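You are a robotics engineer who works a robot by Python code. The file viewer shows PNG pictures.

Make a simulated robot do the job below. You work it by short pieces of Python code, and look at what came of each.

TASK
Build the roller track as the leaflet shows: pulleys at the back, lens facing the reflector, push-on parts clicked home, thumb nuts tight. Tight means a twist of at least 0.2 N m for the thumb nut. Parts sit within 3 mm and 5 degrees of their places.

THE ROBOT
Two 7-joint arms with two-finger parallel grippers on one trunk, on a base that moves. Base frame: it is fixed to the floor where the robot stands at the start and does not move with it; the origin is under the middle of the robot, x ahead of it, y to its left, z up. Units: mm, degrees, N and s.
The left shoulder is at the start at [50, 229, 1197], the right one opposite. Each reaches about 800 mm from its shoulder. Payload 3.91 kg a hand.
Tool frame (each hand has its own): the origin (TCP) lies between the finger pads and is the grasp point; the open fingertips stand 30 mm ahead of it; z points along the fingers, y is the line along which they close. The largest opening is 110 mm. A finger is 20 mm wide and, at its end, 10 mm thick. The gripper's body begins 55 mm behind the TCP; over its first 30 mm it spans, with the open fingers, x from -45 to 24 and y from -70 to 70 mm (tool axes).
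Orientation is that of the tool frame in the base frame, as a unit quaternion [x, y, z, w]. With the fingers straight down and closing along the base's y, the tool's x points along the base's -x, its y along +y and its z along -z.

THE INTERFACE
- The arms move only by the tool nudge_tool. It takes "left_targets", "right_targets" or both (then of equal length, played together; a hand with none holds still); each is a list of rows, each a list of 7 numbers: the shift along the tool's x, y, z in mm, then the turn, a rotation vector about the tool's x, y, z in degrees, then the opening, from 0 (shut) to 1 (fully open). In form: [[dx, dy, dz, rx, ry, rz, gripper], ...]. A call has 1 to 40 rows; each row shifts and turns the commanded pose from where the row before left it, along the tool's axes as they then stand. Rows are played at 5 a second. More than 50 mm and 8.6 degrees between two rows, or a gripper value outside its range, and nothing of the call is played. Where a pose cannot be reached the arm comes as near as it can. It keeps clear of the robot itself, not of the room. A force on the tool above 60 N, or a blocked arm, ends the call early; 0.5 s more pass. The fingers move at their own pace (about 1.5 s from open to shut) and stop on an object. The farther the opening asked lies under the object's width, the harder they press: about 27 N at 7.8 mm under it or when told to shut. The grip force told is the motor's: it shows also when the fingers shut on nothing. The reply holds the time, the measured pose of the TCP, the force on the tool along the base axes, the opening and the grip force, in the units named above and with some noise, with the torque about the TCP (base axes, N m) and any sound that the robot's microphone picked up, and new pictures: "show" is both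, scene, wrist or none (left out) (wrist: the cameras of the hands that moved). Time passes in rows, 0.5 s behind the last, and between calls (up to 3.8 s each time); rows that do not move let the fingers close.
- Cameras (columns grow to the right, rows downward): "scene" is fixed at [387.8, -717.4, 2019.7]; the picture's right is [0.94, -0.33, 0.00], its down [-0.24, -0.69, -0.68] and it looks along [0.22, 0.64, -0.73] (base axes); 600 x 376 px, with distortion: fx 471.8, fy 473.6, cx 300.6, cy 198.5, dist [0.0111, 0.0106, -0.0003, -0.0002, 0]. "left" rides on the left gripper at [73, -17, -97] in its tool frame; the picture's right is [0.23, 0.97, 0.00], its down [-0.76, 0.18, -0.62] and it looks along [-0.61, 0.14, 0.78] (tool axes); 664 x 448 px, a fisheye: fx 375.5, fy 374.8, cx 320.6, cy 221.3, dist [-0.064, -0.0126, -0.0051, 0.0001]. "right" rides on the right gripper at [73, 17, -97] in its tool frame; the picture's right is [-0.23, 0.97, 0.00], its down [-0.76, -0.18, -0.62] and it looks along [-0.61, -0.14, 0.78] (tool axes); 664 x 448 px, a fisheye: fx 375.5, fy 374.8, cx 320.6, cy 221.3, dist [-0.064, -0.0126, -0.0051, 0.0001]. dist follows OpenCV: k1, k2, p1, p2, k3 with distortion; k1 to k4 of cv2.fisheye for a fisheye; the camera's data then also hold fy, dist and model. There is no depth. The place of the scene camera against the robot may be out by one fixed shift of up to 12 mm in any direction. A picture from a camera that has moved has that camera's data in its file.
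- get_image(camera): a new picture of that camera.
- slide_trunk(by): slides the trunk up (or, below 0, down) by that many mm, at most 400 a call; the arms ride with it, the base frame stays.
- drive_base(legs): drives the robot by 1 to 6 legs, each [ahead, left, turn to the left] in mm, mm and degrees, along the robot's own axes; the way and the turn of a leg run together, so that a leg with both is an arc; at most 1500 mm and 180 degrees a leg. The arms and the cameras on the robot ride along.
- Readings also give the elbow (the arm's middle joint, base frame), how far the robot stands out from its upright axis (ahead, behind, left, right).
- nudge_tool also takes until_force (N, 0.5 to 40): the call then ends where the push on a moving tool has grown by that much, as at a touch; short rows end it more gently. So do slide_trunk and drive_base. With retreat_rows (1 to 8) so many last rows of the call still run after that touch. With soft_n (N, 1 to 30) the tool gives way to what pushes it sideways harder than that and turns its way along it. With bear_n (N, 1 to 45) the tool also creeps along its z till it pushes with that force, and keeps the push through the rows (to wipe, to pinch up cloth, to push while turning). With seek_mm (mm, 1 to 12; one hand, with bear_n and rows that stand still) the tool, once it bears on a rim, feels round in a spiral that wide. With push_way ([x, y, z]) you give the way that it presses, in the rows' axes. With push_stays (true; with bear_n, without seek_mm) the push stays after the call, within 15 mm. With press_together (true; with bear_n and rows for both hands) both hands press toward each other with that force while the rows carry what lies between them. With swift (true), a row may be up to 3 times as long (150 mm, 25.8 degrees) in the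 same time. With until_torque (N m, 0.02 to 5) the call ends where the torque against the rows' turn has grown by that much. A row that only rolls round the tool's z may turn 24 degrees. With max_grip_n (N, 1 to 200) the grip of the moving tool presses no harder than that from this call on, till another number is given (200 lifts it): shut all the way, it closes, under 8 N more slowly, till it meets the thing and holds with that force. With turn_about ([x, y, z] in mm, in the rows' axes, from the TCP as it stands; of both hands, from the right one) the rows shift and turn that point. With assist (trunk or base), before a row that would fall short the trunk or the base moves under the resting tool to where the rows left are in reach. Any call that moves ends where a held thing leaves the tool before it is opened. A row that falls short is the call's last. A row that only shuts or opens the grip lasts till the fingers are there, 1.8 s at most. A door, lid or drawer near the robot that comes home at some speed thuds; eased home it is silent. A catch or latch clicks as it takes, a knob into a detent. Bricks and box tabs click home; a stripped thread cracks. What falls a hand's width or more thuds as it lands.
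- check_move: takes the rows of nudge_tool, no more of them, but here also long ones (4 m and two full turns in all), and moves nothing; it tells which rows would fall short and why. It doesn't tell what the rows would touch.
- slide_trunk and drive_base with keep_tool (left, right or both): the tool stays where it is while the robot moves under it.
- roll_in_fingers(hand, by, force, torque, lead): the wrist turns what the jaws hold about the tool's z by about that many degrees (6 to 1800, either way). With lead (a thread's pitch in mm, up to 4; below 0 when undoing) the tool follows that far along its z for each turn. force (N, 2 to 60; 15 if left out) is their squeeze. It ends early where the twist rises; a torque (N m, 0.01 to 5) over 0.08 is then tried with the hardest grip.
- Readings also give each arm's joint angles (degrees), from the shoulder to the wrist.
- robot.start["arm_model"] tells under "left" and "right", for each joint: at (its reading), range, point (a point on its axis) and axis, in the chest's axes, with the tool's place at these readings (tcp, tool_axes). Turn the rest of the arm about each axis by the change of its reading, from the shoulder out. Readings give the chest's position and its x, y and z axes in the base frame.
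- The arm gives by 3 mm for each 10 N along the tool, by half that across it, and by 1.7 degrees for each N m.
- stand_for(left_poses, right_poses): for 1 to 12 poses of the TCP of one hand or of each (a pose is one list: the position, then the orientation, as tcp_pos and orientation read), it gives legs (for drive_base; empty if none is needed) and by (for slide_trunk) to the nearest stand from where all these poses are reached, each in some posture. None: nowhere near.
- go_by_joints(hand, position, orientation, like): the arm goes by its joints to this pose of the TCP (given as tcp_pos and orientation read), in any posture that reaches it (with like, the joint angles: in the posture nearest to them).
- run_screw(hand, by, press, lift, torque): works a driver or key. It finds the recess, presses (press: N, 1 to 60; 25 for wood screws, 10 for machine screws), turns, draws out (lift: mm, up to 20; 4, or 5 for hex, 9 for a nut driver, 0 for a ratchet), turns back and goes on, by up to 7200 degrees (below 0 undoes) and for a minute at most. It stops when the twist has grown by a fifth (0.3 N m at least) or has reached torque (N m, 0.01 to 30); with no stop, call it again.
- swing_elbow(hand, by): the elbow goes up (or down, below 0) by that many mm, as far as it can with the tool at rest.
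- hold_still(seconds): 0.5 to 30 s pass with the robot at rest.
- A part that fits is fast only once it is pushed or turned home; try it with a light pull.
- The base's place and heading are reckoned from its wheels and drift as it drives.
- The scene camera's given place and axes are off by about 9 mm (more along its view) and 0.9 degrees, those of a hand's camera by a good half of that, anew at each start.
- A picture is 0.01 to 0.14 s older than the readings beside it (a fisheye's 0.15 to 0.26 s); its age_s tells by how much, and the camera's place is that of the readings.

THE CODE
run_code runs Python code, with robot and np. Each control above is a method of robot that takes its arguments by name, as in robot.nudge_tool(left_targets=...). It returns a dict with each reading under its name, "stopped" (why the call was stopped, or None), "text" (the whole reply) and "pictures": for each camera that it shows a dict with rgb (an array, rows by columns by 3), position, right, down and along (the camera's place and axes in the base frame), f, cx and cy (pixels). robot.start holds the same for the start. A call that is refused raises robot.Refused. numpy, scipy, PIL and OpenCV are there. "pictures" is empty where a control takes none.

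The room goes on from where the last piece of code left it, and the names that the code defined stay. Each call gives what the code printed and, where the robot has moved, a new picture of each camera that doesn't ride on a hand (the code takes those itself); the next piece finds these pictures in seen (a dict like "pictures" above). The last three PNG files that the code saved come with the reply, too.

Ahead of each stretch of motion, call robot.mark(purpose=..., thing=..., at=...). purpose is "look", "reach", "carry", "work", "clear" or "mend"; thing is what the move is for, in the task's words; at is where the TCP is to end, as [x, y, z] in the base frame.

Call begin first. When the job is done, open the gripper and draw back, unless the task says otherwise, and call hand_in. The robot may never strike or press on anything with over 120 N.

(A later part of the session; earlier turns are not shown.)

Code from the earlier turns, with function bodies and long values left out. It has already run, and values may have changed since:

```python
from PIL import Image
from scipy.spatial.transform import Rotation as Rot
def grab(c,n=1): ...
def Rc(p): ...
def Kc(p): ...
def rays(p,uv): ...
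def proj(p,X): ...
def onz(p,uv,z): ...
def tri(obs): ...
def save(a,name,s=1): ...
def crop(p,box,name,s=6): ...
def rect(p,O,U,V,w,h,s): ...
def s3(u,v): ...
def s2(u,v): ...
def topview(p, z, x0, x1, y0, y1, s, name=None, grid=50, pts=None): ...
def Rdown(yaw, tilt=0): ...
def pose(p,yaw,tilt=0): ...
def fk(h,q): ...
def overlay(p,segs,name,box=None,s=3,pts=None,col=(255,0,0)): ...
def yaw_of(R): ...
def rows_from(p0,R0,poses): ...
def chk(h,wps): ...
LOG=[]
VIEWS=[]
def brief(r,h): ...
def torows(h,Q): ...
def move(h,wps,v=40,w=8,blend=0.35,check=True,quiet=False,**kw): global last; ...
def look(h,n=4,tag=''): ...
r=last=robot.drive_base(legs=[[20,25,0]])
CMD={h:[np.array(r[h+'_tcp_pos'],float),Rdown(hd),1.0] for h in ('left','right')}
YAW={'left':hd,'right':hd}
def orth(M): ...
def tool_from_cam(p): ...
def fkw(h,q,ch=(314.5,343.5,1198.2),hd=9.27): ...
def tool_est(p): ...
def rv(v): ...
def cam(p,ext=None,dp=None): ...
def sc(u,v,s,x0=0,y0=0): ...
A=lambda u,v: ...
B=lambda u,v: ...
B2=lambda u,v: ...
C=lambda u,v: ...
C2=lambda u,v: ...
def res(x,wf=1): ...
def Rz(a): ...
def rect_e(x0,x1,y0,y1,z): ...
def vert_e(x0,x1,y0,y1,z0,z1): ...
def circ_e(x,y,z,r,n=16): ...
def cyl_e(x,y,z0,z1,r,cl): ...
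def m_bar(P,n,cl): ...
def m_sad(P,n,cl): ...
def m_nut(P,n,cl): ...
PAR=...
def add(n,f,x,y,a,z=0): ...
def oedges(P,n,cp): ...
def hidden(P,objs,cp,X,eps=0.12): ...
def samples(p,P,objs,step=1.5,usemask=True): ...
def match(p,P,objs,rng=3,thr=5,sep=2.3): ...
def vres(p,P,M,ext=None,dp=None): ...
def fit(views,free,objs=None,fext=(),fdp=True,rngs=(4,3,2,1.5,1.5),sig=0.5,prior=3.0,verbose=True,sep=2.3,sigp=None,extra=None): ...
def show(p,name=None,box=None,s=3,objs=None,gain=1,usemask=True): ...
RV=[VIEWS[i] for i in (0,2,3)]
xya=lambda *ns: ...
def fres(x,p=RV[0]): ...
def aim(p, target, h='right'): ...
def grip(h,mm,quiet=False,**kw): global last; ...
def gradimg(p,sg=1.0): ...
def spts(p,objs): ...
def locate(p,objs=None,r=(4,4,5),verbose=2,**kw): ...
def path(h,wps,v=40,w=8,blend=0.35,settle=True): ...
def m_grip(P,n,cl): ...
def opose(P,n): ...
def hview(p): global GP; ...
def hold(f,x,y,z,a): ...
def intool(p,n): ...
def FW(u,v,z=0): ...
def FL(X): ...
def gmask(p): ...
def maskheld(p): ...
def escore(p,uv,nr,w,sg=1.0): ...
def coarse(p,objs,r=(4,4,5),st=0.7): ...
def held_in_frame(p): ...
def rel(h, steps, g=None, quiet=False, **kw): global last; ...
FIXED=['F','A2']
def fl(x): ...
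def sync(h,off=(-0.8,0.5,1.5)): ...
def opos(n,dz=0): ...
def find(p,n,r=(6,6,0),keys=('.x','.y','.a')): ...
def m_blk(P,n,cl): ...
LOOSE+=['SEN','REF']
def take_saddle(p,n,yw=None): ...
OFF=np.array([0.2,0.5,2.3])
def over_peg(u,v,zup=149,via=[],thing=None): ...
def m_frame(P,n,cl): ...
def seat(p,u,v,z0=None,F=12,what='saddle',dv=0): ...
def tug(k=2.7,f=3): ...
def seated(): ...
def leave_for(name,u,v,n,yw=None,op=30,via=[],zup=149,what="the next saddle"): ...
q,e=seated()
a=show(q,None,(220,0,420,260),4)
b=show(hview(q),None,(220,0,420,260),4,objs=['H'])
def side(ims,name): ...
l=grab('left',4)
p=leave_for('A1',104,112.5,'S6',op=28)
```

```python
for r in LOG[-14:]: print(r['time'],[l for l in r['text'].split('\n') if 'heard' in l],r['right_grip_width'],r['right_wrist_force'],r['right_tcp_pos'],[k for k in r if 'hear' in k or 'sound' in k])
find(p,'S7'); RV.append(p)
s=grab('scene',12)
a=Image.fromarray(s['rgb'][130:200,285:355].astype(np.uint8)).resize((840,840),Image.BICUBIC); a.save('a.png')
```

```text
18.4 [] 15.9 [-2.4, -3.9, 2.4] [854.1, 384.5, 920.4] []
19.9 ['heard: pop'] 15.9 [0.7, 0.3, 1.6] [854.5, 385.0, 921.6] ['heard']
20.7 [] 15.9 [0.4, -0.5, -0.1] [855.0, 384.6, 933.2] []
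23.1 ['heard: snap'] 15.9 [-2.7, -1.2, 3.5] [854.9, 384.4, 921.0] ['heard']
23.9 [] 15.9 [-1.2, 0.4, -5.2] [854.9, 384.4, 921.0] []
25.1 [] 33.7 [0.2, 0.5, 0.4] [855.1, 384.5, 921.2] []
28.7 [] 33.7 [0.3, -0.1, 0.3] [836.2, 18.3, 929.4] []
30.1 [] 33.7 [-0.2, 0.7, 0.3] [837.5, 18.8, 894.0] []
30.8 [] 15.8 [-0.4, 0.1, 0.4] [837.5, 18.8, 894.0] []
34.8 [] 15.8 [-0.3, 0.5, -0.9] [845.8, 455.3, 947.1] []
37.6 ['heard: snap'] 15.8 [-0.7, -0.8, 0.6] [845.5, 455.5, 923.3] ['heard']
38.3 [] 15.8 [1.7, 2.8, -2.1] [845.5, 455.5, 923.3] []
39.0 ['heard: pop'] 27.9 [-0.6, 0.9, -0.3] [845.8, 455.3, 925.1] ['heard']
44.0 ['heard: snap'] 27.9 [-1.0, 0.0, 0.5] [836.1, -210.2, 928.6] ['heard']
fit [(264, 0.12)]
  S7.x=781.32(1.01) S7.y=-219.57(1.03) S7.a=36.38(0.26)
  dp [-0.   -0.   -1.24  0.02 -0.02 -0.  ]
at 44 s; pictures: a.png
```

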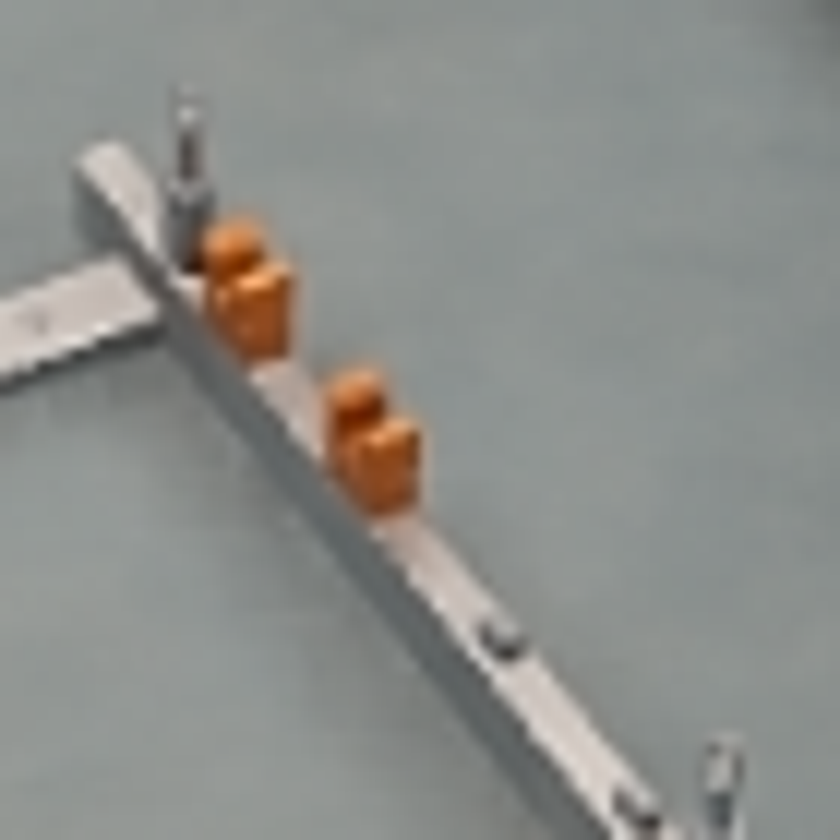

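```python
def brief(r,h):
    R=Rot.from_quat(r[h+'_orientation']); z=R.apply([0,0,1])
    print(f"t={r['time']} {h} pos={r[h+'_tcp_pos']} err={np.array(r[h+'_tcp_pos'])-CMD[h][0]} yaw={yaw_of(R):.2f} lean={np.degrees(z[:2])} F={r[h+'_wrist_force']} T={r[h+'_torque']} w={r[h+'_grip_width']} gf={r[h+'_grip_force']} q={[round(x) for x in r[h+'_joint angles']]}"+(f"  HEARD {r['heard']}" if 'heard' in r else '')+(f"  STOP {r['stopped'][:75]}" if r['stopped'] else ''))
    known=('time','left_','right_','trunk travel','robot x','stands out','chest ','heard','stopped in','right joints allow','left joints allow')
    ex=[l for l in r['text'].split('\n') if not l.startswith(known)]
    if ex: print('   >>',' | '.join(ex))
_fit=fit
take_saddle(p,'S6').save('b.png')
p=over_peg(104,-37.5); show(p,'a.png',s=2.2)
```

```text
t=45.9 right pos=[836.1, -210.4, 893.8] err=[1.08 0.34 2.12] yaw=-68.56 lean=[0.06 0.09] F=[0.1, -0.4, 0.0] T=[0.03, 0.01, 0.02] w=15.7 gf=27.2 q=[84, 72, -107, 55, -78, 70, -122]
fit [(220, 0.19)]
  H.x=-0.05(0.17) H.y=-0.46(0.10) H.z=35.69(0.28) H.a=90.23(0.36)
t=50.4 right pos=[864.9, 309.1, 945.9] err=[0.16 1.86 2.93] yaw=-82.62 lean=[-0.16 -0.01] F=[-0.5, -0.9, -0.6] T=[0.04, 0.0, -0.02] w=15.7 gf=27.5 q=[91, 25, -103, 77, -86, 78, -36]
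fit [(235, 0.23)]
  H.x=0.02(0.03) H.y=-0.48(0.05) H.a=90.09(0.24)
fit [(541, 0.26)]
  
  dp [ 1.03 -0.54 -0.13 -0.02 -0.05 -0.16]
(array([105.21, -37.96,  53.46]), array([0.06, 0.06, 0.13])) offset [1.53 0.1  2.62]
at 50 s; pictures: scene, b.png, a.png
```

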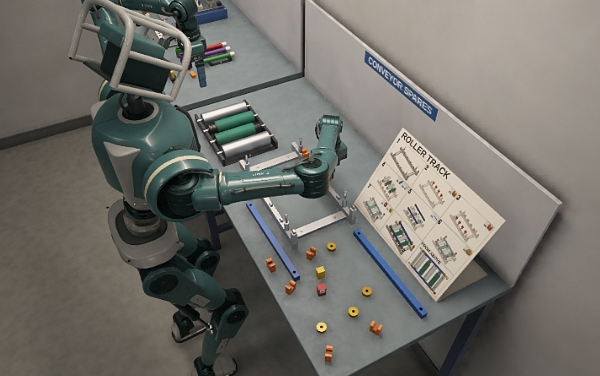

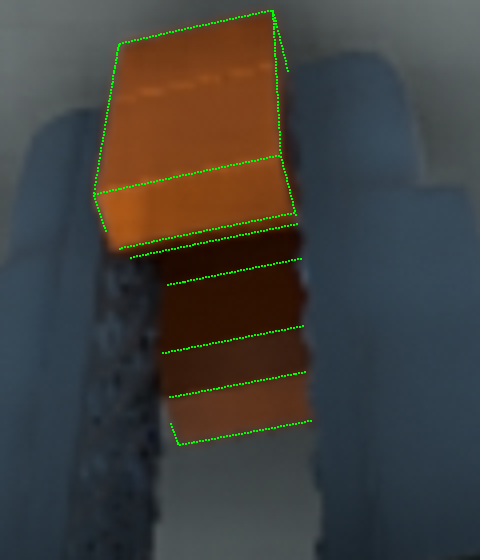

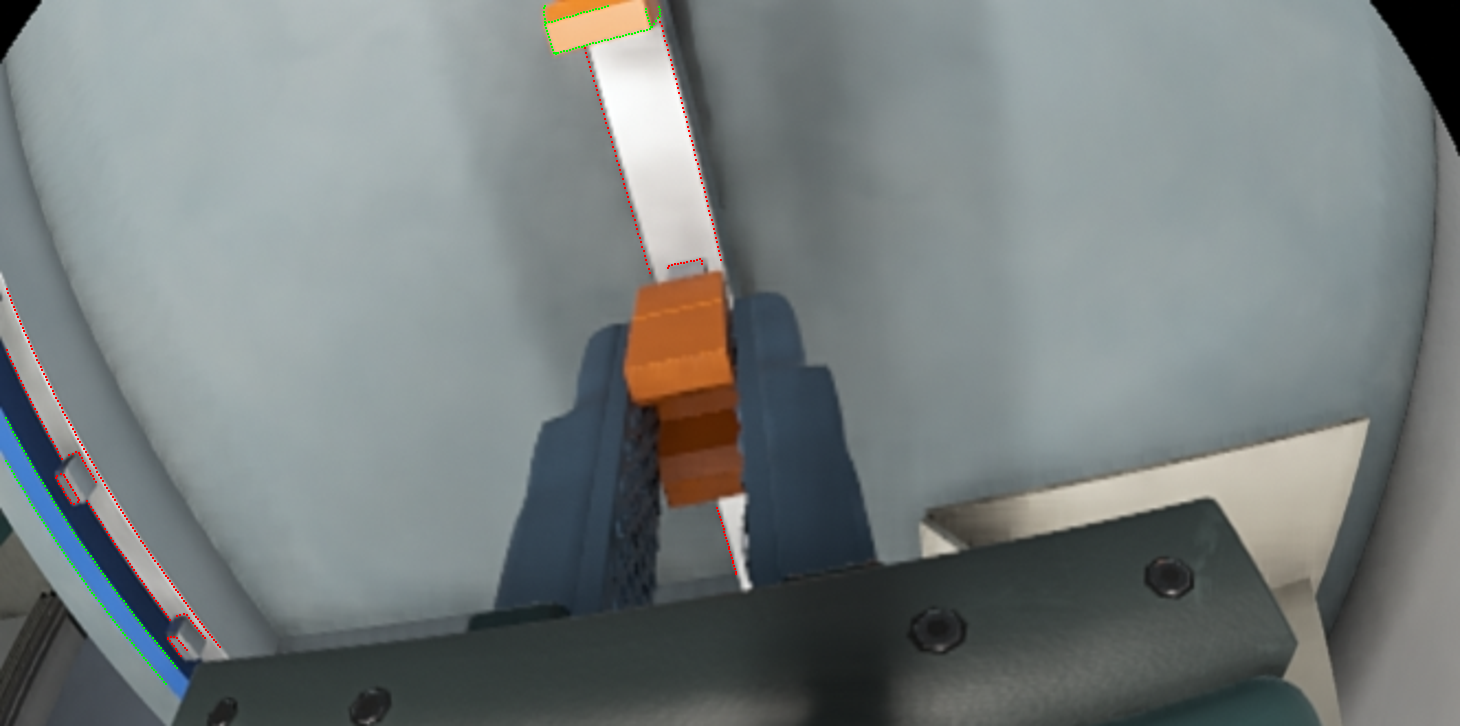

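```python
RV.append(p)
ok=seat(p,104,-37.5)
if ok: print(tug())
q,e=seated()
```

```text
t=53.0 right pos=[864.6, 308.7, 923.7] err=[ 1.12  1.15 16.05] yaw=-82.62 lean=[-0.09  0.08] F=[-0.7, -0.2, 0.6] T=[0.02, -0.05, -0.03] w=15.7 gf=26.9 q=[89, 24, -104, 76, -88, 76, -36]  HEARD snap  STOP stopped in row 11 (right hand): the force on the tool changed by as much as
sunk 22.199999999999932 of 24.31876480550714
t=53.7 right pos=[864.5, 308.7, 923.7] err=[1.02 1.15 1.87] yaw=-82.62 lean=[0.15 0.17] F=[4.2, 1.8, -1.7] T=[0.05, -0.08, 0.02] w=15.7 gf=26.6 q=[89, 25, -104, 77, -88, 76, -36]
True
seated at (array([104.47, -37.35,  30.23]), array([ 0.12, -0.05,  0.  ]))
at 54 s; pictures: scene
```

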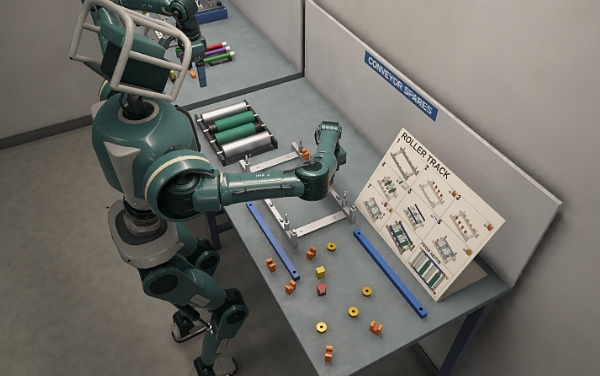

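```python
def letgo(op=28,d=1.6):
    r=rel('right',[(0,0,-d),(0,0,0)],quiet=True) if False else None
    global last
    rows=[[0,0,d,0,0,0,0.0],[0,0,0,0,0,0,0.0],[0,0,0,0,0,0,op/110]]
    r=last=robot.nudge_tool(right_targets=rows); LOG.append(r); CMD['right'][2]=op/110; CMD['right'][0][2]=r['right_tcp_pos'][2]-2.3; brief(r,'right'); return r
add('A3',m_sad,*FW(104,-37.5)[:2],PAR['F.a'],PAR['hr']); FIXED.append('A3')
robot.mark(purpose="clear",thing="let go of the saddle",at=fl(FW(104,-37.5,110)))
r=letgo(); assert 'heard' not in r
robot.mark(purpose="mend",thing="try the saddle that popped on release",at=fl(FW(104,112.5,65)))
c=CMD['right'][0]; yw=YAW['right']
move('right',[([c[0],c[1],PAR['zt']+112],yw,28),(FW(104,112.5,114)-OFF,yw,28),(FW(104,112.5,98)-OFF,yw,28)],blend=.5)
p=look('right'); p['objs']=FIXED+LOOSE; locate(p,['F'],r=(3,3,3)); old={k:PAR[k] for k in xya('A1')+['A1.z']}
fit([p],list(old),objs=['F','A1'],rngs=(3,2,1.5),verbose=2); print(FL(opos('A1')),intool(p,'A1')); show(p,'a.png',(200,0,460,260),4)
```

```text
t=54.7 right pos=[863.2, 308.5, 922.2] err=[-0.28  0.95  2.3 ] yaw=-83.03 lean=[0.24 0.1 ] F=[0.1, 0.2, 0.3] T=[0.0, 0.01, 0.0] w=28.0 gf=0.0 q=[88, 25, -104, 77, -88, 76, -36]
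t=56.5 right pos=[844.3, 455.4, 953.9] err=[-1.39 -0.58  1.76] yaw=-83.11 lean=[0.24 0.1 ] F=[0.2, 0.4, -0.3] T=[0.01, -0.02, -0.01] w=28.0 gf=0.1 q=[89, 0, -100, 57, -85, 81, -31]
fit [(818, 0.27)]
  
  dp [ 0.82  0.46  0.61 -0.   -0.03 -0.12]
fit [(1044, 0.25)]
  A1.x=845.94(0.07) A1.y=456.29(0.17) A1.a=7.34(0.20) A1.z=30.56(0.37)
  dp [ 0.82  0.44  0.55  0.01 -0.02 -0.12]
[104.03 112.31  30.56] [ 0.08  0.1  67.37]
at 57 s; pictures: scene, a.png
```

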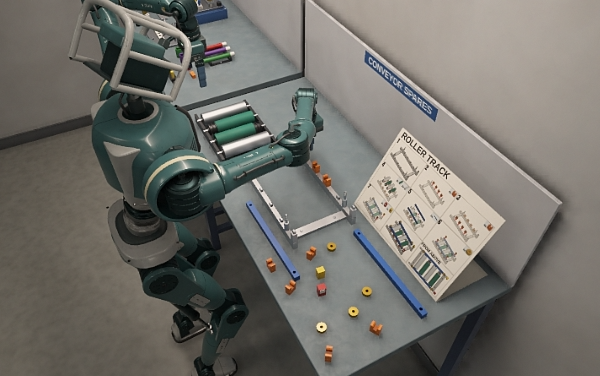

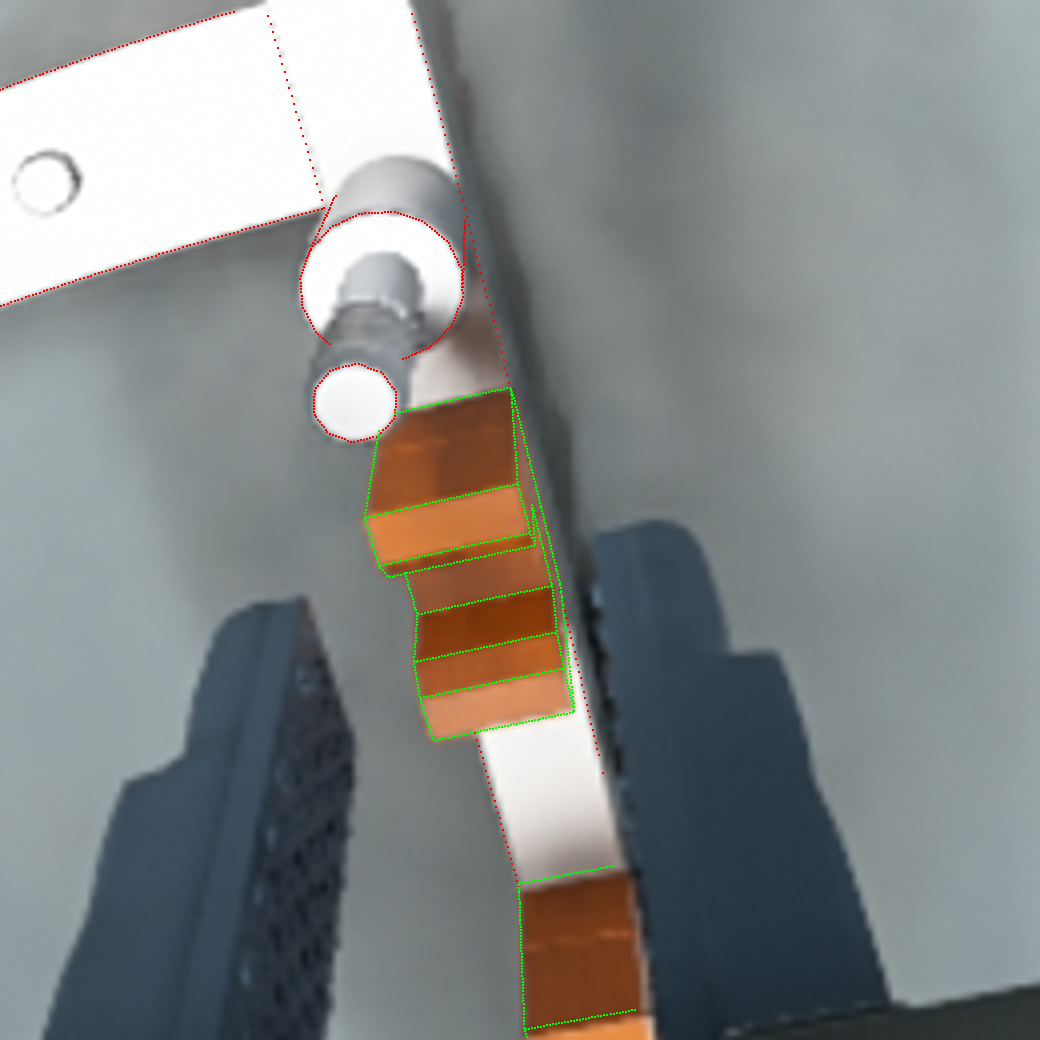

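```python
RV.append(p)
move('right',[(aim(p,opos('A1',36))+Rdown(yw).apply([0,0.5,0]),yw,28)],v=25,quiet=True)
r=grip('right',0)
c0=CMD['right'][0].copy()
r=rel('right',[(0,0,-2)]*4,until_force=10); CMD['right'][0]=c0
print(tug())
```

```text
t=58.4 right pos=[844.8, 456.2, 924.7] err=[-1.64 -0.05  3.92] yaw=-83.03 lean=[0.24 0.1 ] F=[-1.1, -1.4, 0.2] T=[-0.03, 0.02, 0.0] w=15.8 gf=26.8 q=[86, -1, -101, 55, -87, 78, -32]
t=59.8 right pos=[844.8, 456.2, 924.7] err=[-1.64 -0.05 11.92] yaw=-83.03 lean=[0.24 0.1 ] F=[-0.1, -0.2, 2.2] T=[0.01, 0.04, 0.0] w=15.8 gf=26.6 q=[86, -1, -101, 55, -87, 78, -32]  STOP stopped in row 4 (right hand): the force on the tool changed by as much as 
t=60.5 right pos=[844.9, 456.2, 924.7] err=[-1.54 -0.05  2.  ] yaw=-83.03 lean=[0.08 0.09] F=[-2.1, 1.1, -2.7] T=[0.05, 0.04, 0.01] w=15.8 gf=27.1 q=[86, -1, -101, 55, -87, 78, -32]
True
at 61 s; pictures: scene
```

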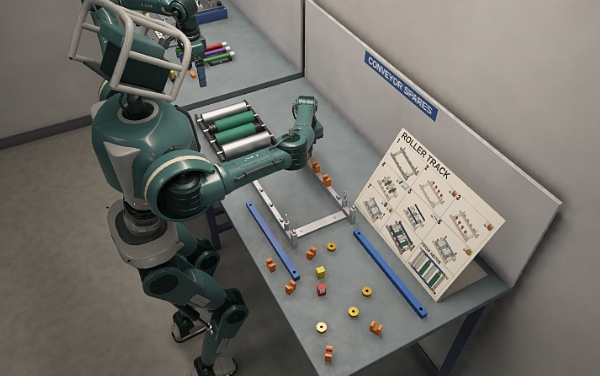

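```python
def placed(name,u,v):
    add(name,m_sad,*FW(u,v)[:2],PAR['F.a'],PAR['hr']+0.8)
    if name not in FIXED: FIXED.append(name)
    robot.mark(purpose="clear",thing="let go of the saddle",at=fl(FW(u,v,149)))
    r=letgo(d=max(1.2,(1.5-last['right_wrist_force'][2])/2.3)); assert 'heard' not in r
def goto(n,yw=None,op=28,via=[],zup=149,what="the next saddle",zh=72,zg=36,keys=('.x','.y','.a')):
    robot.mark(purpose="reach",thing=what,at=fl(opos(n,zg)))
    c=CMD['right'][0]; yw=PAR[n+'.a']-90 if yw is None else yw
    r=move('right',[([c[0],c[1],PAR['zt']+zup],YAW['right'],CMD['right'][2]*110)]+via+[(opos(n,zup)-OFF,yw,op),(opos(n,zh)-OFF,yw,op)],blend=.5)
    assert 'heard' not in r and not r['stopped']
    p=look('right'); p['objs']=FIXED+LOOSE; find(p,n,keys=keys); print(intool(p,n),cam(p)['tool'][0]-p['cmd']); RV.append(p); return p
placed('A1',104,112.5)
p=goto('S7'); assert np.linalg.norm(intool(p,'S7')[:2])<3
a=show(p,None,(200,40,460,280),2.3); b=take_saddle(p,'S7')
p=over_peg(104,-112.5); side([a,b],'b.png'); show(p,'a.png',s=2)
```

```text
t=61.4 right pos=[846.8, 456.7, 922.1] err=[0.36 0.45 2.3 ] yaw=-83.11 lean=[0.24 0.1 ] F=[0.3, -0.4, -0.4] T=[0.01, -0.01, -0.01] w=28.0 gf=0.1 q=[86, -1, -101, 55, -87, 78, -32]
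t=66.7 right pos=[782.8, -221.1, 931.3] err=[ 1.68 -1.03  5.16] yaw=-53.39 lean=[-0.1   0.31] F=[0.0, -0.3, -0.4] T=[0.02, -0.01, -0.01] w=28.0 gf=0.0 q=[84, 86, -99, 71, -85, 76, -133]
fit [(206, 0.16)]
  S7.x=782.23(1.00) S7.y=-219.10(1.01) S7.a=35.92(0.26)
  dp [ 0.   -0.   -1.65  0.01  0.03 -0.  ]
[ 0.63  0.33 73.5 ] [ 1.4  -0.14  3.79]
t=68.8 right pos=[782.6, -218.5, 893.1] err=[1.77 0.46 4.45] yaw=-53.90 lean=[0.   0.26] F=[-0.1, 0.9, 0.8] T=[0.01, 0.0, 0.03] w=16.0 gf=26.8 q=[79, 83, -101, 69, -83, 70, -133]
fit [(211, 0.19)]
  H.x=-0.79(0.14) H.y=-0.49(0.08) H.z=35.21(0.24) H.a=90.03(0.27)
t=72.7 right pos=[873.8, 232.6, 946.6] err=[-0.17 -0.95  4.11] yaw=-83.03 lean=[0.07 0.25] F=[-0.2, 0.8, 0.8] T=[0.0, 0.0, 0.0] w=16.0 gf=26.8 q=[85, 36, -94, 82, -93, 83, -42]
fit [(220, 0.23)]
  H.x=-0.76(0.03) H.y=-0.47(0.05) H.a=90.32(0.22)
fit [(797, 0.22)]
  
  dp [ 0.96 -0.01  0.51  0.02  0.04 -0.1 ]
(array([ 104.54, -114.  ,   55.87]), array([0.3 , 0.02, 0.18])) offset [ 0.94 -1.14  5.03]
at 73 s; pictures: scene, b.png, a.png
```

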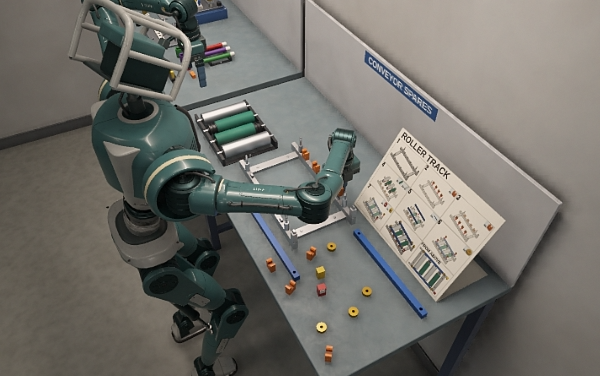

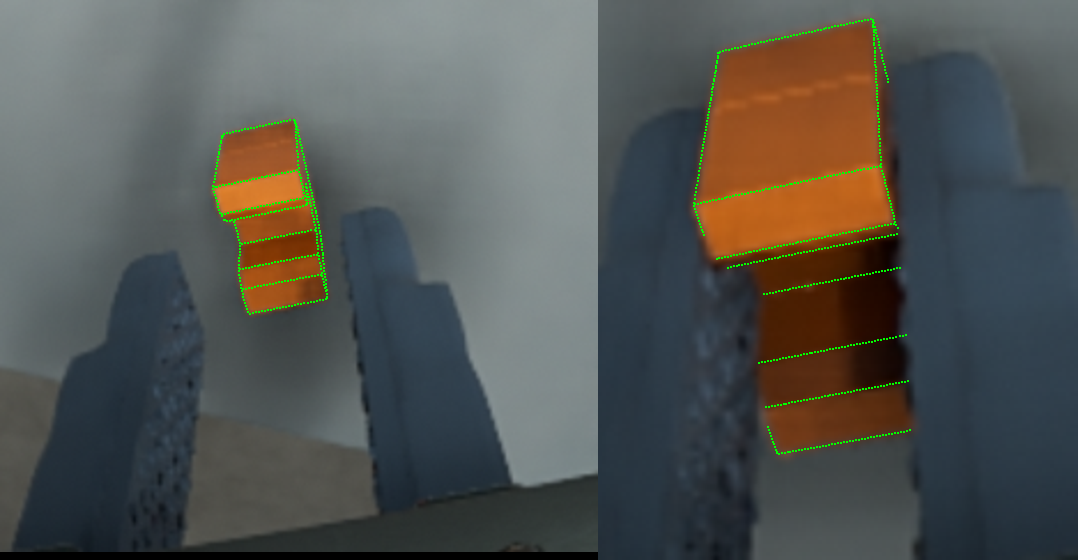

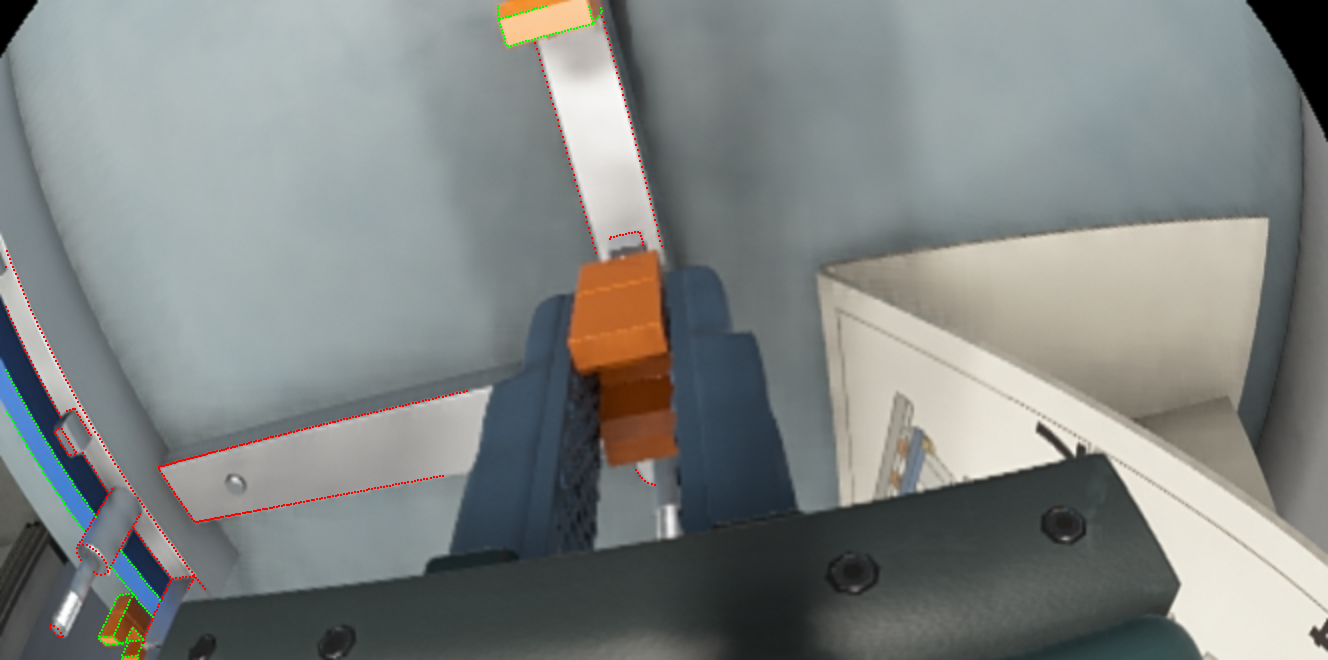

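```python
RV.append(p)
def seat(p,u,v,z0=None,F=12,what='saddle',du=0.3,dv=0.2):
    z0=PAR['hr']+1.2 if z0 is None else z0
    e,ang=held_in_frame(p); d=FW(u+du,v+dv,e[2])-FW(*e); assert np.linalg.norm(d)<4; hgt=e[2]-z0
    robot.mark(purpose="work",thing="press the %s home on its peg and try it with a light pull"%what,at=fl(cam(p)['tool'][0]+d-[0,0,hgt]))
    zs=last['right_tcp_pos'][2]; c0=CMD['right'][0][2]; a=(hgt-12)/3
    r=rel('right',[d*.6+[0,0,-a],d*.4+[0,0,-a],(0,0,-a)]+[(0,0,-3)]*4+[(0,0,-2)]*6,until_force=F)
    sunk=zs-r['right_tcp_pos'][2]; print('sunk %.1f of %.1f'%(sunk,hgt))
    CMD['right'][0][2]=c0-sunk-r['right_wrist_force'][2]/2.2
    return 'snap' in r['text'] and abs(sunk-hgt)<2.5
ok=seat(p,104,-112.5)
if ok: print(tug())
q,e=seated()
def chk(h,wps):
    p0,R0,g=CMD[h]; Q=[]; P=np.r_[p0,YAW[h]]
    for p,y in wps:
        N=np.r_[p,y]; k=int(abs(y-P[3])//100)+1
        Q+=[np.r_[P+(N-P)*(i+1)/k,g*110] for i in range(k)]; P=N
    return robot.check_move(**{h+'_targets':torows(h,Q)})['text']
for n,v in (('S8',112.5),('S4',37.5),('S3',-37.5)):
    y=PAR[n+'.a']-90
    print(n,chk('right',[(FW(104,-112.5,149),-83),(opos(n,149),y),(opos(n,36),y),(opos(n,149),y),(FW(-104,v,149),-83),(FW(-104,v,65),-83)]))
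```

```text
t=75.2 right pos=[874.1, 233.8, 923.9] err=[ 0.58 -1.41 18.94] yaw=-82.94 lean=[-0.09  0.08] F=[-1.3, -2.0, 3.1] T=[0.07, 0.01, -0.03] w=16.0 gf=26.3 q=[83, 36, -95, 80, -94, 80, -43]  HEARD snap  STOP stopped in row 10 (right hand): the force on the tool changed by as much as
sunk 22.7 of 25.5
seated at (array([ 104.17, -112.51,   29.77]), array([0.11, 0.08, 0.1 ]))
S8 every row is in reach
S4 every row is in reach
S3 every row is in reach
at 75 s; pictures: scene
```

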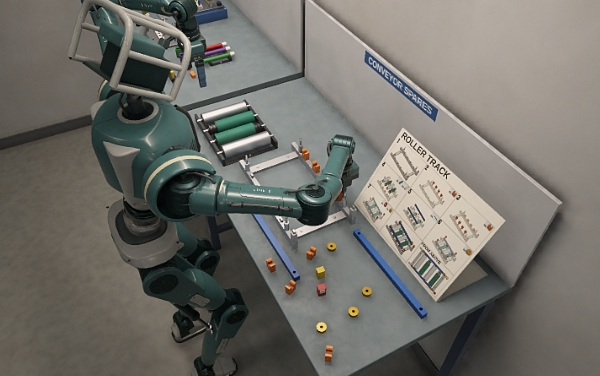

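```python
def finish_saddle(name,u,v,doseat=True):
    if doseat:
        RV.append(p); seat(p,u,v); assert last.get('heard')=='snap'
        q,e=seated(); assert abs(e[2]-30.2)<1.3
    assert tug(); assert last['right_wrist_force'][2]<-1.0
    placed(name,u,v)
def fetch_saddle(n,u,v,zup=149,**kw):
    p=goto(n,zup=zup,**kw); a=show(p,None,(200,40,460,280),2.3); a.save('b.png'); assert np.linalg.norm(intool(p,n)[:2])<4
    b=take_saddle(p,n)
    p=over_peg(u,v,zup=zup); side([a,b],'b.png'); show(p,'a.png',s=2); return p
finish_saddle('A4',104,-112.5,False)
p=fetch_saddle('S8',-104,112.5)
```

```text
t=75.8 right pos=[874.1, 233.8, 923.9] err=[ 0.58 -1.41  3.26] yaw=-83.03 lean=[-0.09  0.08] F=[0.9, -4.7, -2.8] T=[0.07, -0.01, -0.03] w=16.0 gf=26.6 q=[83, 36, -95, 80, -94, 80, -42]
t=76.8 right pos=[873.3, 237.5, 923.0] err=[-0.22  2.29  2.3 ] yaw=-82.94 lean=[-0.09  0.08] F=[-0.7, -0.1, -0.1] T=[0.0, 0.03, -0.01] w=28.0 gf=0.0 q=[83, 35, -94, 80, -94, 80, -42]
t=81.1 right pos=[639.0, -239.4, 927.3] err=[1.09 1.24 1.16] yaw=-118.66 lean=[-0.02  0.26] F=[0.0, -0.8, -0.4] T=[0.01, -0.01, 0.0] w=28.0 gf=0.0 q=[88, 111, -104, 94, -90, 75, -69]
fit [(216, 0.21)]
  S8.x=636.46(1.01) S8.y=-239.05(1.01) S8.a=-30.03(0.25)
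  dp [0.   0.   0.41 0.04 0.02 0.  ]
[-1.34 -2.87 71.62] [1.73 1.08 1.92]
t=83.3 right pos=[634.6, -239.7, 892.0] err=[-0.14  0.42  1.47] yaw=-120.25 lean=[-0.06  0.1 ] F=[0.2, 0.3, 0.6] T=[-0.01, -0.01, -0.03] w=15.6 gf=27.1 q=[87, 110, -109, 93, -90, 68, -68]
fit [(230, 0.23)]
  H.x=-0.00(0.13) H.y=-0.41(0.07) H.z=33.55(0.22) H.a=90.44(0.25)
t=88.4 right pos=[641.2, 430.9, 941.7] err=[1.5  0.65 0.87] yaw=-83.03 lean=[-0.08 -0.09] F=[0.8, 0.6, -1.3] T=[0.01, 0.02, -0.04] w=15.6 gf=26.9 q=[84, 10, -96, 108, -98, 85, 10]
fit [(213, 0.25)]
  H.x=0.03(0.04) H.y=-0.37(0.07) H.a=90.44(0.30)
fit [(907, 0.35)]
  
  dp [ 0.29 -0.65 -0.81  0.09  0.18 -0.07]
(array([-102.61,  111.14,   51.23]), array([0.02, 0.22, 0.2 ])) offset [ 1.84 -0.7   0.39]
at 88 s; pictures: scene, b.png, a.png
```

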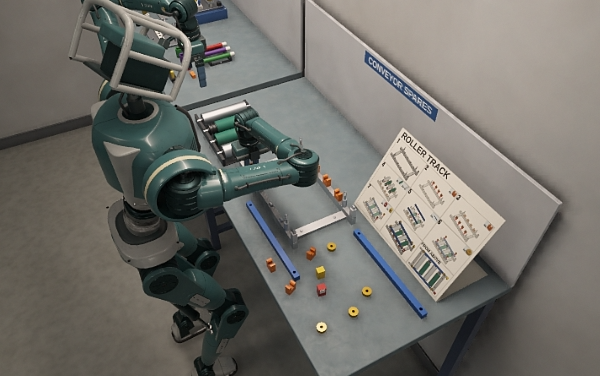

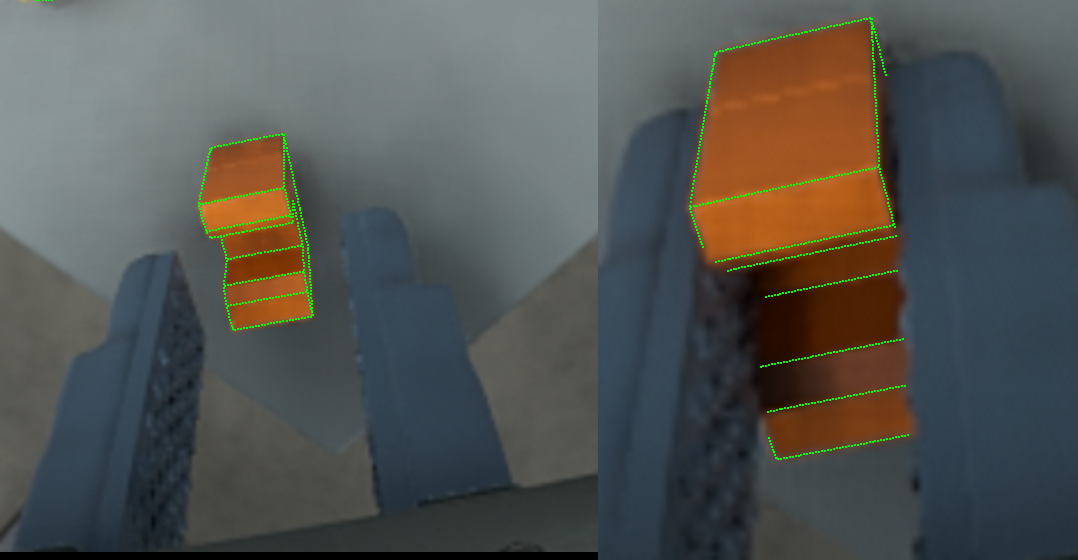

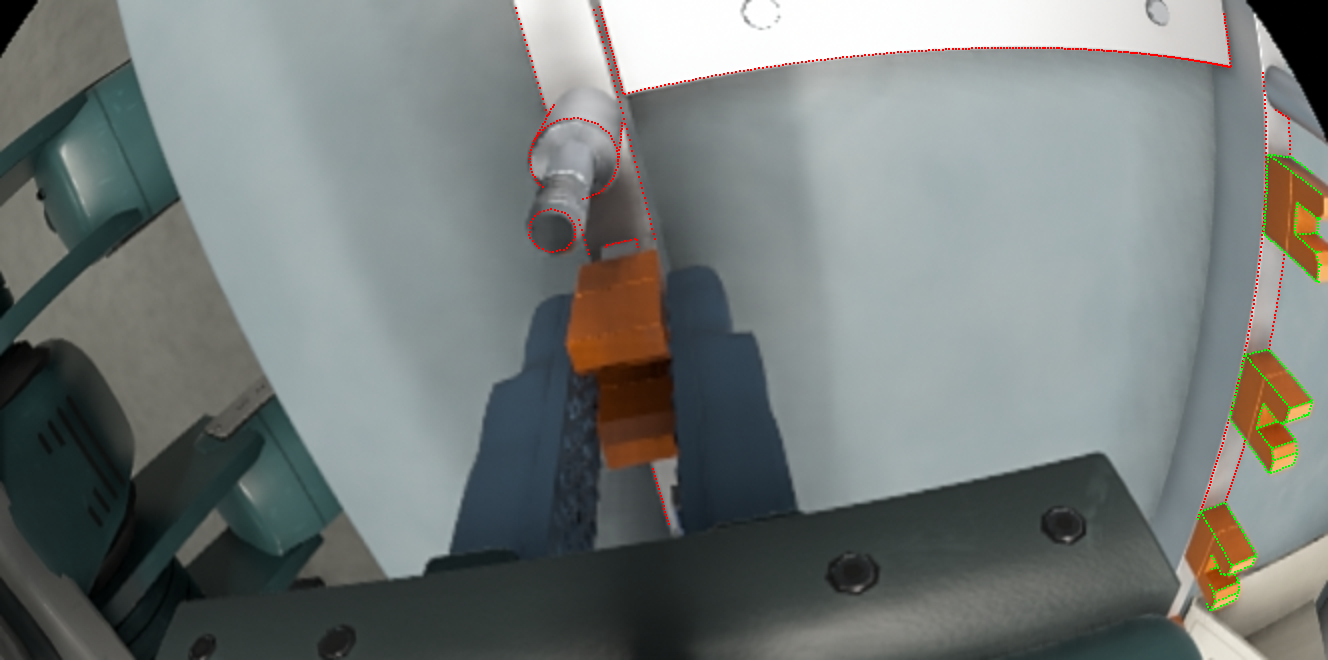

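```python
finish_saddle('B1',-104,112.5)
p=fetch_saddle('S4',-104,37.5)
```

```text
t=91.0 right pos=[639.9, 431.3, 920.2] err=[ 1.47 -0.36 12.27] yaw=-83.11 lean=[0.08 0.09] F=[2.7, -2.2, 1.1] T=[0.1, 0.01, 0.01] w=15.6 gf=26.4 q=[83, 10, -99, 107, -100, 82, 11]  HEARD snap  STOP stopped in row 11 (right hand): the force on the tool changed by as much as
sunk 21.5 of 20.9
seated at (array([-104.41,  112.13,   29.3 ]), array([-0.01,  0.04, -0.19]))
t=91.7 right pos=[639.9, 431.4, 920.2] err=[ 1.47 -0.26 -0.15] yaw=-83.11 lean=[0.08 0.09] F=[3.1, -4.2, -3.7] T=[0.14, 0.03, -0.01] w=15.6 gf=27.4 q=[83, 10, -99, 107, -100, 82, 11]
t=92.7 right pos=[638.0, 432.8, 919.9] err=[-0.43  1.14  2.3 ] yaw=-83.11 lean=[0.08 0.09] F=[0.4, -1.0, -0.3] T=[0.01, -0.01, 0.02] w=27.8 gf=0.1 q=[82, 9, -99, 106, -100, 82, 11]
t=96.3 right pos=[711.8, 64.1, 931.1] err=[-0.06 -1.54  4.96] yaw=-147.84 lean=[-0.14  0.08] F=[-0.5, 0.0, 0.4] T=[-0.03, 0.0, 0.02] w=27.8 gf=0.1 q=[80, 80, -95, 123, -100, 78, 22]
fit [(246, 0.19)]
  S4.x=710.47(1.02) S4.y=66.18(1.00) S4.a=-56.94(0.24)
  dp [-0.   -0.   -1.29  0.03  0.04 -0.  ]
[-0.12 -2.01 72.97] [-0.04 -1.24  3.26]
t=98.4 right pos=[711.2, 69.8, 891.8] err=[0.69 2.38 2.62] yaw=-146.87 lean=[-0.11 -0.03] F=[0.3, 0.0, -0.6] T=[0.0, 0.0, -0.03] w=15.6 gf=26.9 q=[75, 77, -98, 121, -104, 73, 22]
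fit [(243, 0.24)]
  H.x=0.26(0.13) H.y=-0.44(0.07) H.z=34.19(0.22) H.a=90.25(0.27)
t=101.7 right pos=[647.9, 356.1, 943.9] err=[-1.16  0.54  2.43] yaw=-82.94 lean=[0. 0.] F=[0.0, 0.2, 0.6] T=[0.03, 0.01, 0.01] w=15.6 gf=26.9 q=[84, 25, -96, 119, -99, 85, 7]
fit [(229, 0.26)]
  H.x=0.28(0.04) H.y=-0.50(0.07) H.a=89.83(0.32)
fit [(812, 0.36)]
  
  dp [ 0.98 -0.11  0.06 -0.27  0.28 -0.09]
(array([-104.03,   37.17,   53.56]), array([-0.22,  0.23, -0.31])) offset [0.39 0.31 2.72]
at 102 s; pictures: scene, b.png, a.png
```

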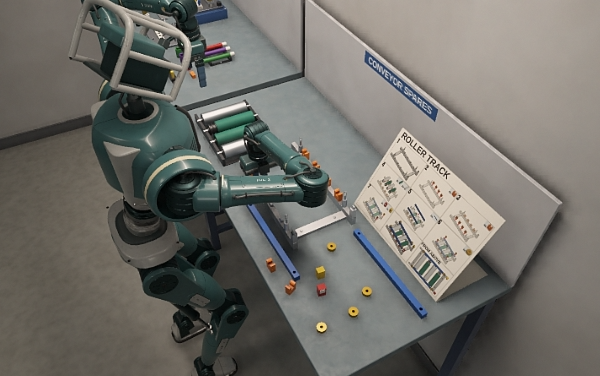

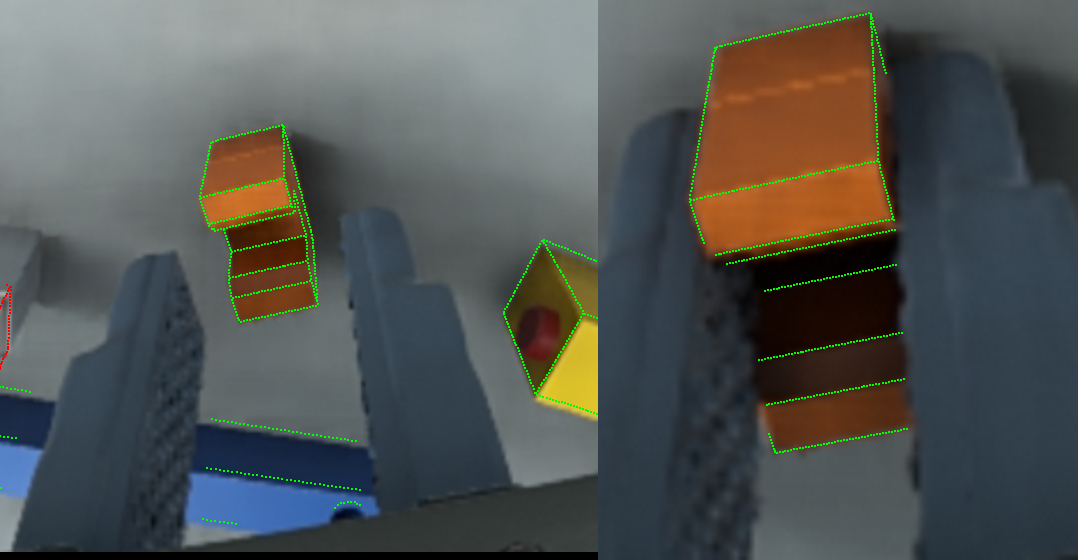

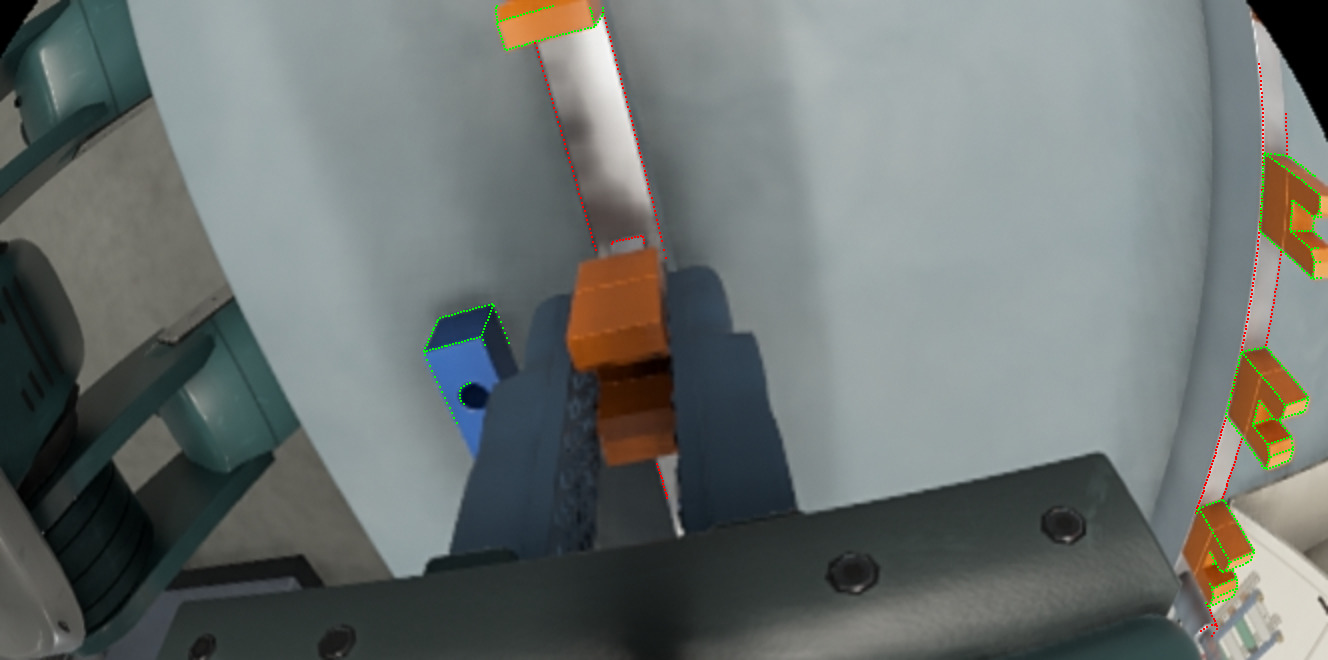

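```python
def finish_saddle(name,u,v,doseat=True):
    if doseat:
        RV.append(p); seat(p,u,v,du=-0.3,dv=-0.2); assert last.get('heard')=='snap'
        q,e=seated(); assert abs(e[2]-29.9)<1.5
    assert tug(k=3.2); assert last['right_wrist_force'][2]<-1.0
    placed(name,u,v)
finish_saddle('B2',-104,37.5)
move('right',[(CMD['right'][0]+[0,0,34],YAW['right'],28)],quiet=True)
def trunk(by,**kw):
    global last
    z0=last['chest position']; r=last=robot.slide_trunk(by=by,**kw); LOG.append(r)
    for h in CMD:
        if kw.get('keep_tool') not in (h,'both'): CMD[h][0]=CMD[h][0]+[0,0,by]
    print(z0,r['chest position'],r['chest axes'],r['trunk travel left (down, up)']); brief(r,'right'); brief(r,'left')
robot.mark(purpose="reach",thing="the next saddle",at=fl(opos('S3',36)))
trunk(80)
y=PAR['S3.a']-90
print(chk('right',[(opos('S3',160),y),(opos('S3',36),y),(opos('S3',149),y),(FW(-104,-37.5,149),-83),(FW(-104,-37.5,65),-83)]))
y=PAR['S2.a']-90
print(chk('right',[(opos('S2',140)+[30,0,0],y),(opos('S2',100),y),(opos('S2',36),y),(opos('S2',110),y),(FW(-104,-112.5,149),-83),(FW(-104,-112.5,65),-83)]))
```

```text
t=104.4 right pos=[648.5, 356.0, 922.4] err=[-0.28  0.34 16.15] yaw=-82.94 lean=[0. 0.] F=[-0.6, -0.1, 1.1] T=[-0.05, -0.03, 0.01] w=15.6 gf=26.8 q=[82, 24, -98, 118, -103, 83, 7]  HEARD snap  STOP stopped in row 11 (right hand): the force on the tool changed by as much as
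sunk 21.5 of 23.2
seated at (array([-104.09,   37.38,   29.98]), array([-0.26,  0.23, -0.1 ]))
t=105.0 right pos=[648.5, 356.0, 922.4] err=[-0.28  0.34  1.65] yaw=-82.94 lean=[0. 0.] F=[0.9, 0.8, -3.5] T=[-0.02, 0.0, -0.01] w=15.6 gf=27.0 q=[82, 24, -98, 118, -103, 83, 7]
t=105.9 right pos=[649.3, 355.7, 922.1] err=[0.52 0.04 2.3 ] yaw=-82.94 lean=[0. 0.] F=[-0.4, -0.3, -0.1] T=[-0.01, 0.0, 0.0] w=27.8 gf=0.1 q=[81, 24, -98, 118, -103, 83, 7]
[315.5, 343.7, 1199.6] [315.4, 343.6, 1277.5] [[0.987, 0.1604, -0.0002], [-0.1604, 0.987, 0.0], [0.0002, 0.0001, 1.0]] [-498.0, 5.0]
t=108.5 right pos=[648.8, 357.0, 1034.0] err=[0.02 1.34 0.2 ] yaw=-82.94 lean=[0. 0.] F=[-0.3, -0.4, 0.2] T=[0.01, -0.02, 0.03] w=27.8 gf=0.0 q=[84, 24, -95, 119, -98, 86, 8]
t=108.5 left pos=[534.7, 620.1, 1300.7] err=[ 1.6  0.4 -0.8] yaw=9.29 lean=[-0.11 -0.01] F=[0.0, 0.2, -0.5] T=[0.0, -0.01, -0.01] w=110.2 gf=0.1 q=[-4, 125, 43, 129, -40, 92, -125]
every row is in reach
every row is in reach
at 109 s; pictures: scene
```

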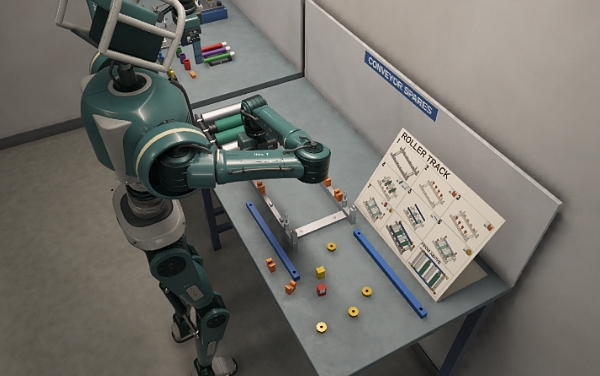

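```python
LV=[VIEWS[1],look('left')]; HD=9.24
def goto(n,yw=None,op=28,via=[],zup=149,what="the next saddle",zh=72,zg=36,keys=('.x','.y','.a'),zup2=None):
    robot.mark(purpose="reach",thing=what,at=fl(opos(n,zg)))
    c=CMD['right'][0]; yw=PAR[n+'.a']-90 if yw is None else yw
    up=[([c[0],c[1],PAR['zt']+zup],YAW['right'],CMD['right'][2]*110)] if c[2]<PAR['zt']+zup-10 else []
    r=move('right',up+via+[(opos(n,zup2 or zup)-OFF,yw,op),(opos(n,zh)-OFF,yw,op)],blend=.5)
    assert 'heard' not in r and not r['stopped']
    p=look('right'); p['objs']=FIXED+LOOSE; find(p,n,keys=keys); print(intool(p,n),cam(p)['tool'][0]-p['cmd']); RV.append(p); return p
OFF=np.array([0.4,0.4,1.0])
p=fetch_saddle('S3',-104,-37.5)
```

```text
t=111.7 right pos=[615.1, -21.6, 927.9] err=[1.35 2.04 0.46] yaw=-149.51 lean=[-0.19 -0.17] F=[-0.1, -0.8, -0.1] T=[0.01, -0.02, 0.0] w=27.8 gf=0.0 q=[72, 99, -110, 128, -113, 59, 13]
fit [(256, 0.2)]
  S3.x=612.39(1.01) S3.y=-21.09(1.00) S3.a=-59.44(0.24)
  dp [-0.    0.   -0.22  0.04  0.05  0.  ]
[-1.22 -2.67 70.67] [ 1.26  0.98 -0.34]
t=113.7 right pos=[612.5, -21.7, 892.9] err=[1.37 0.37 0.12] yaw=-149.37 lean=[-0.19 -0.17] F=[-0.2, 1.2, -0.1] T=[-0.02, 0.02, 0.03] w=15.8 gf=26.6 q=[68, 94, -114, 124, -118, 53, 17]
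fit [(239, 0.25)]
  H.x=1.12(0.13) H.y=-0.43(0.07) H.z=34.77(0.23) H.a=90.50(0.25)
t=117.0 right pos=[657.7, 281.4, 944.0] err=[-0.55  1.01  0.65] yaw=-83.03 lean=[0.24 0.1 ] F=[0.0, 0.3, 0.2] T=[-0.01, 0.03, 0.01] w=15.8 gf=26.4 q=[75, 38, -104, 122, -113, 77, 0]
fit [(240, 0.31)]
  H.x=1.13(0.04) H.y=-0.50(0.09) H.a=90.21(0.41)
fit [(938, 0.25)]
  
  dp [-0.01 -0.28 -0.79 -0.2   0.06 -0.14]
(array([-104.84,  -37.22,   51.97]), array([-0.17, -0.14, -0.03])) offset [-0.48  0.66 -0.16]
at 117 s; pictures: scene, b.png, a.png
```

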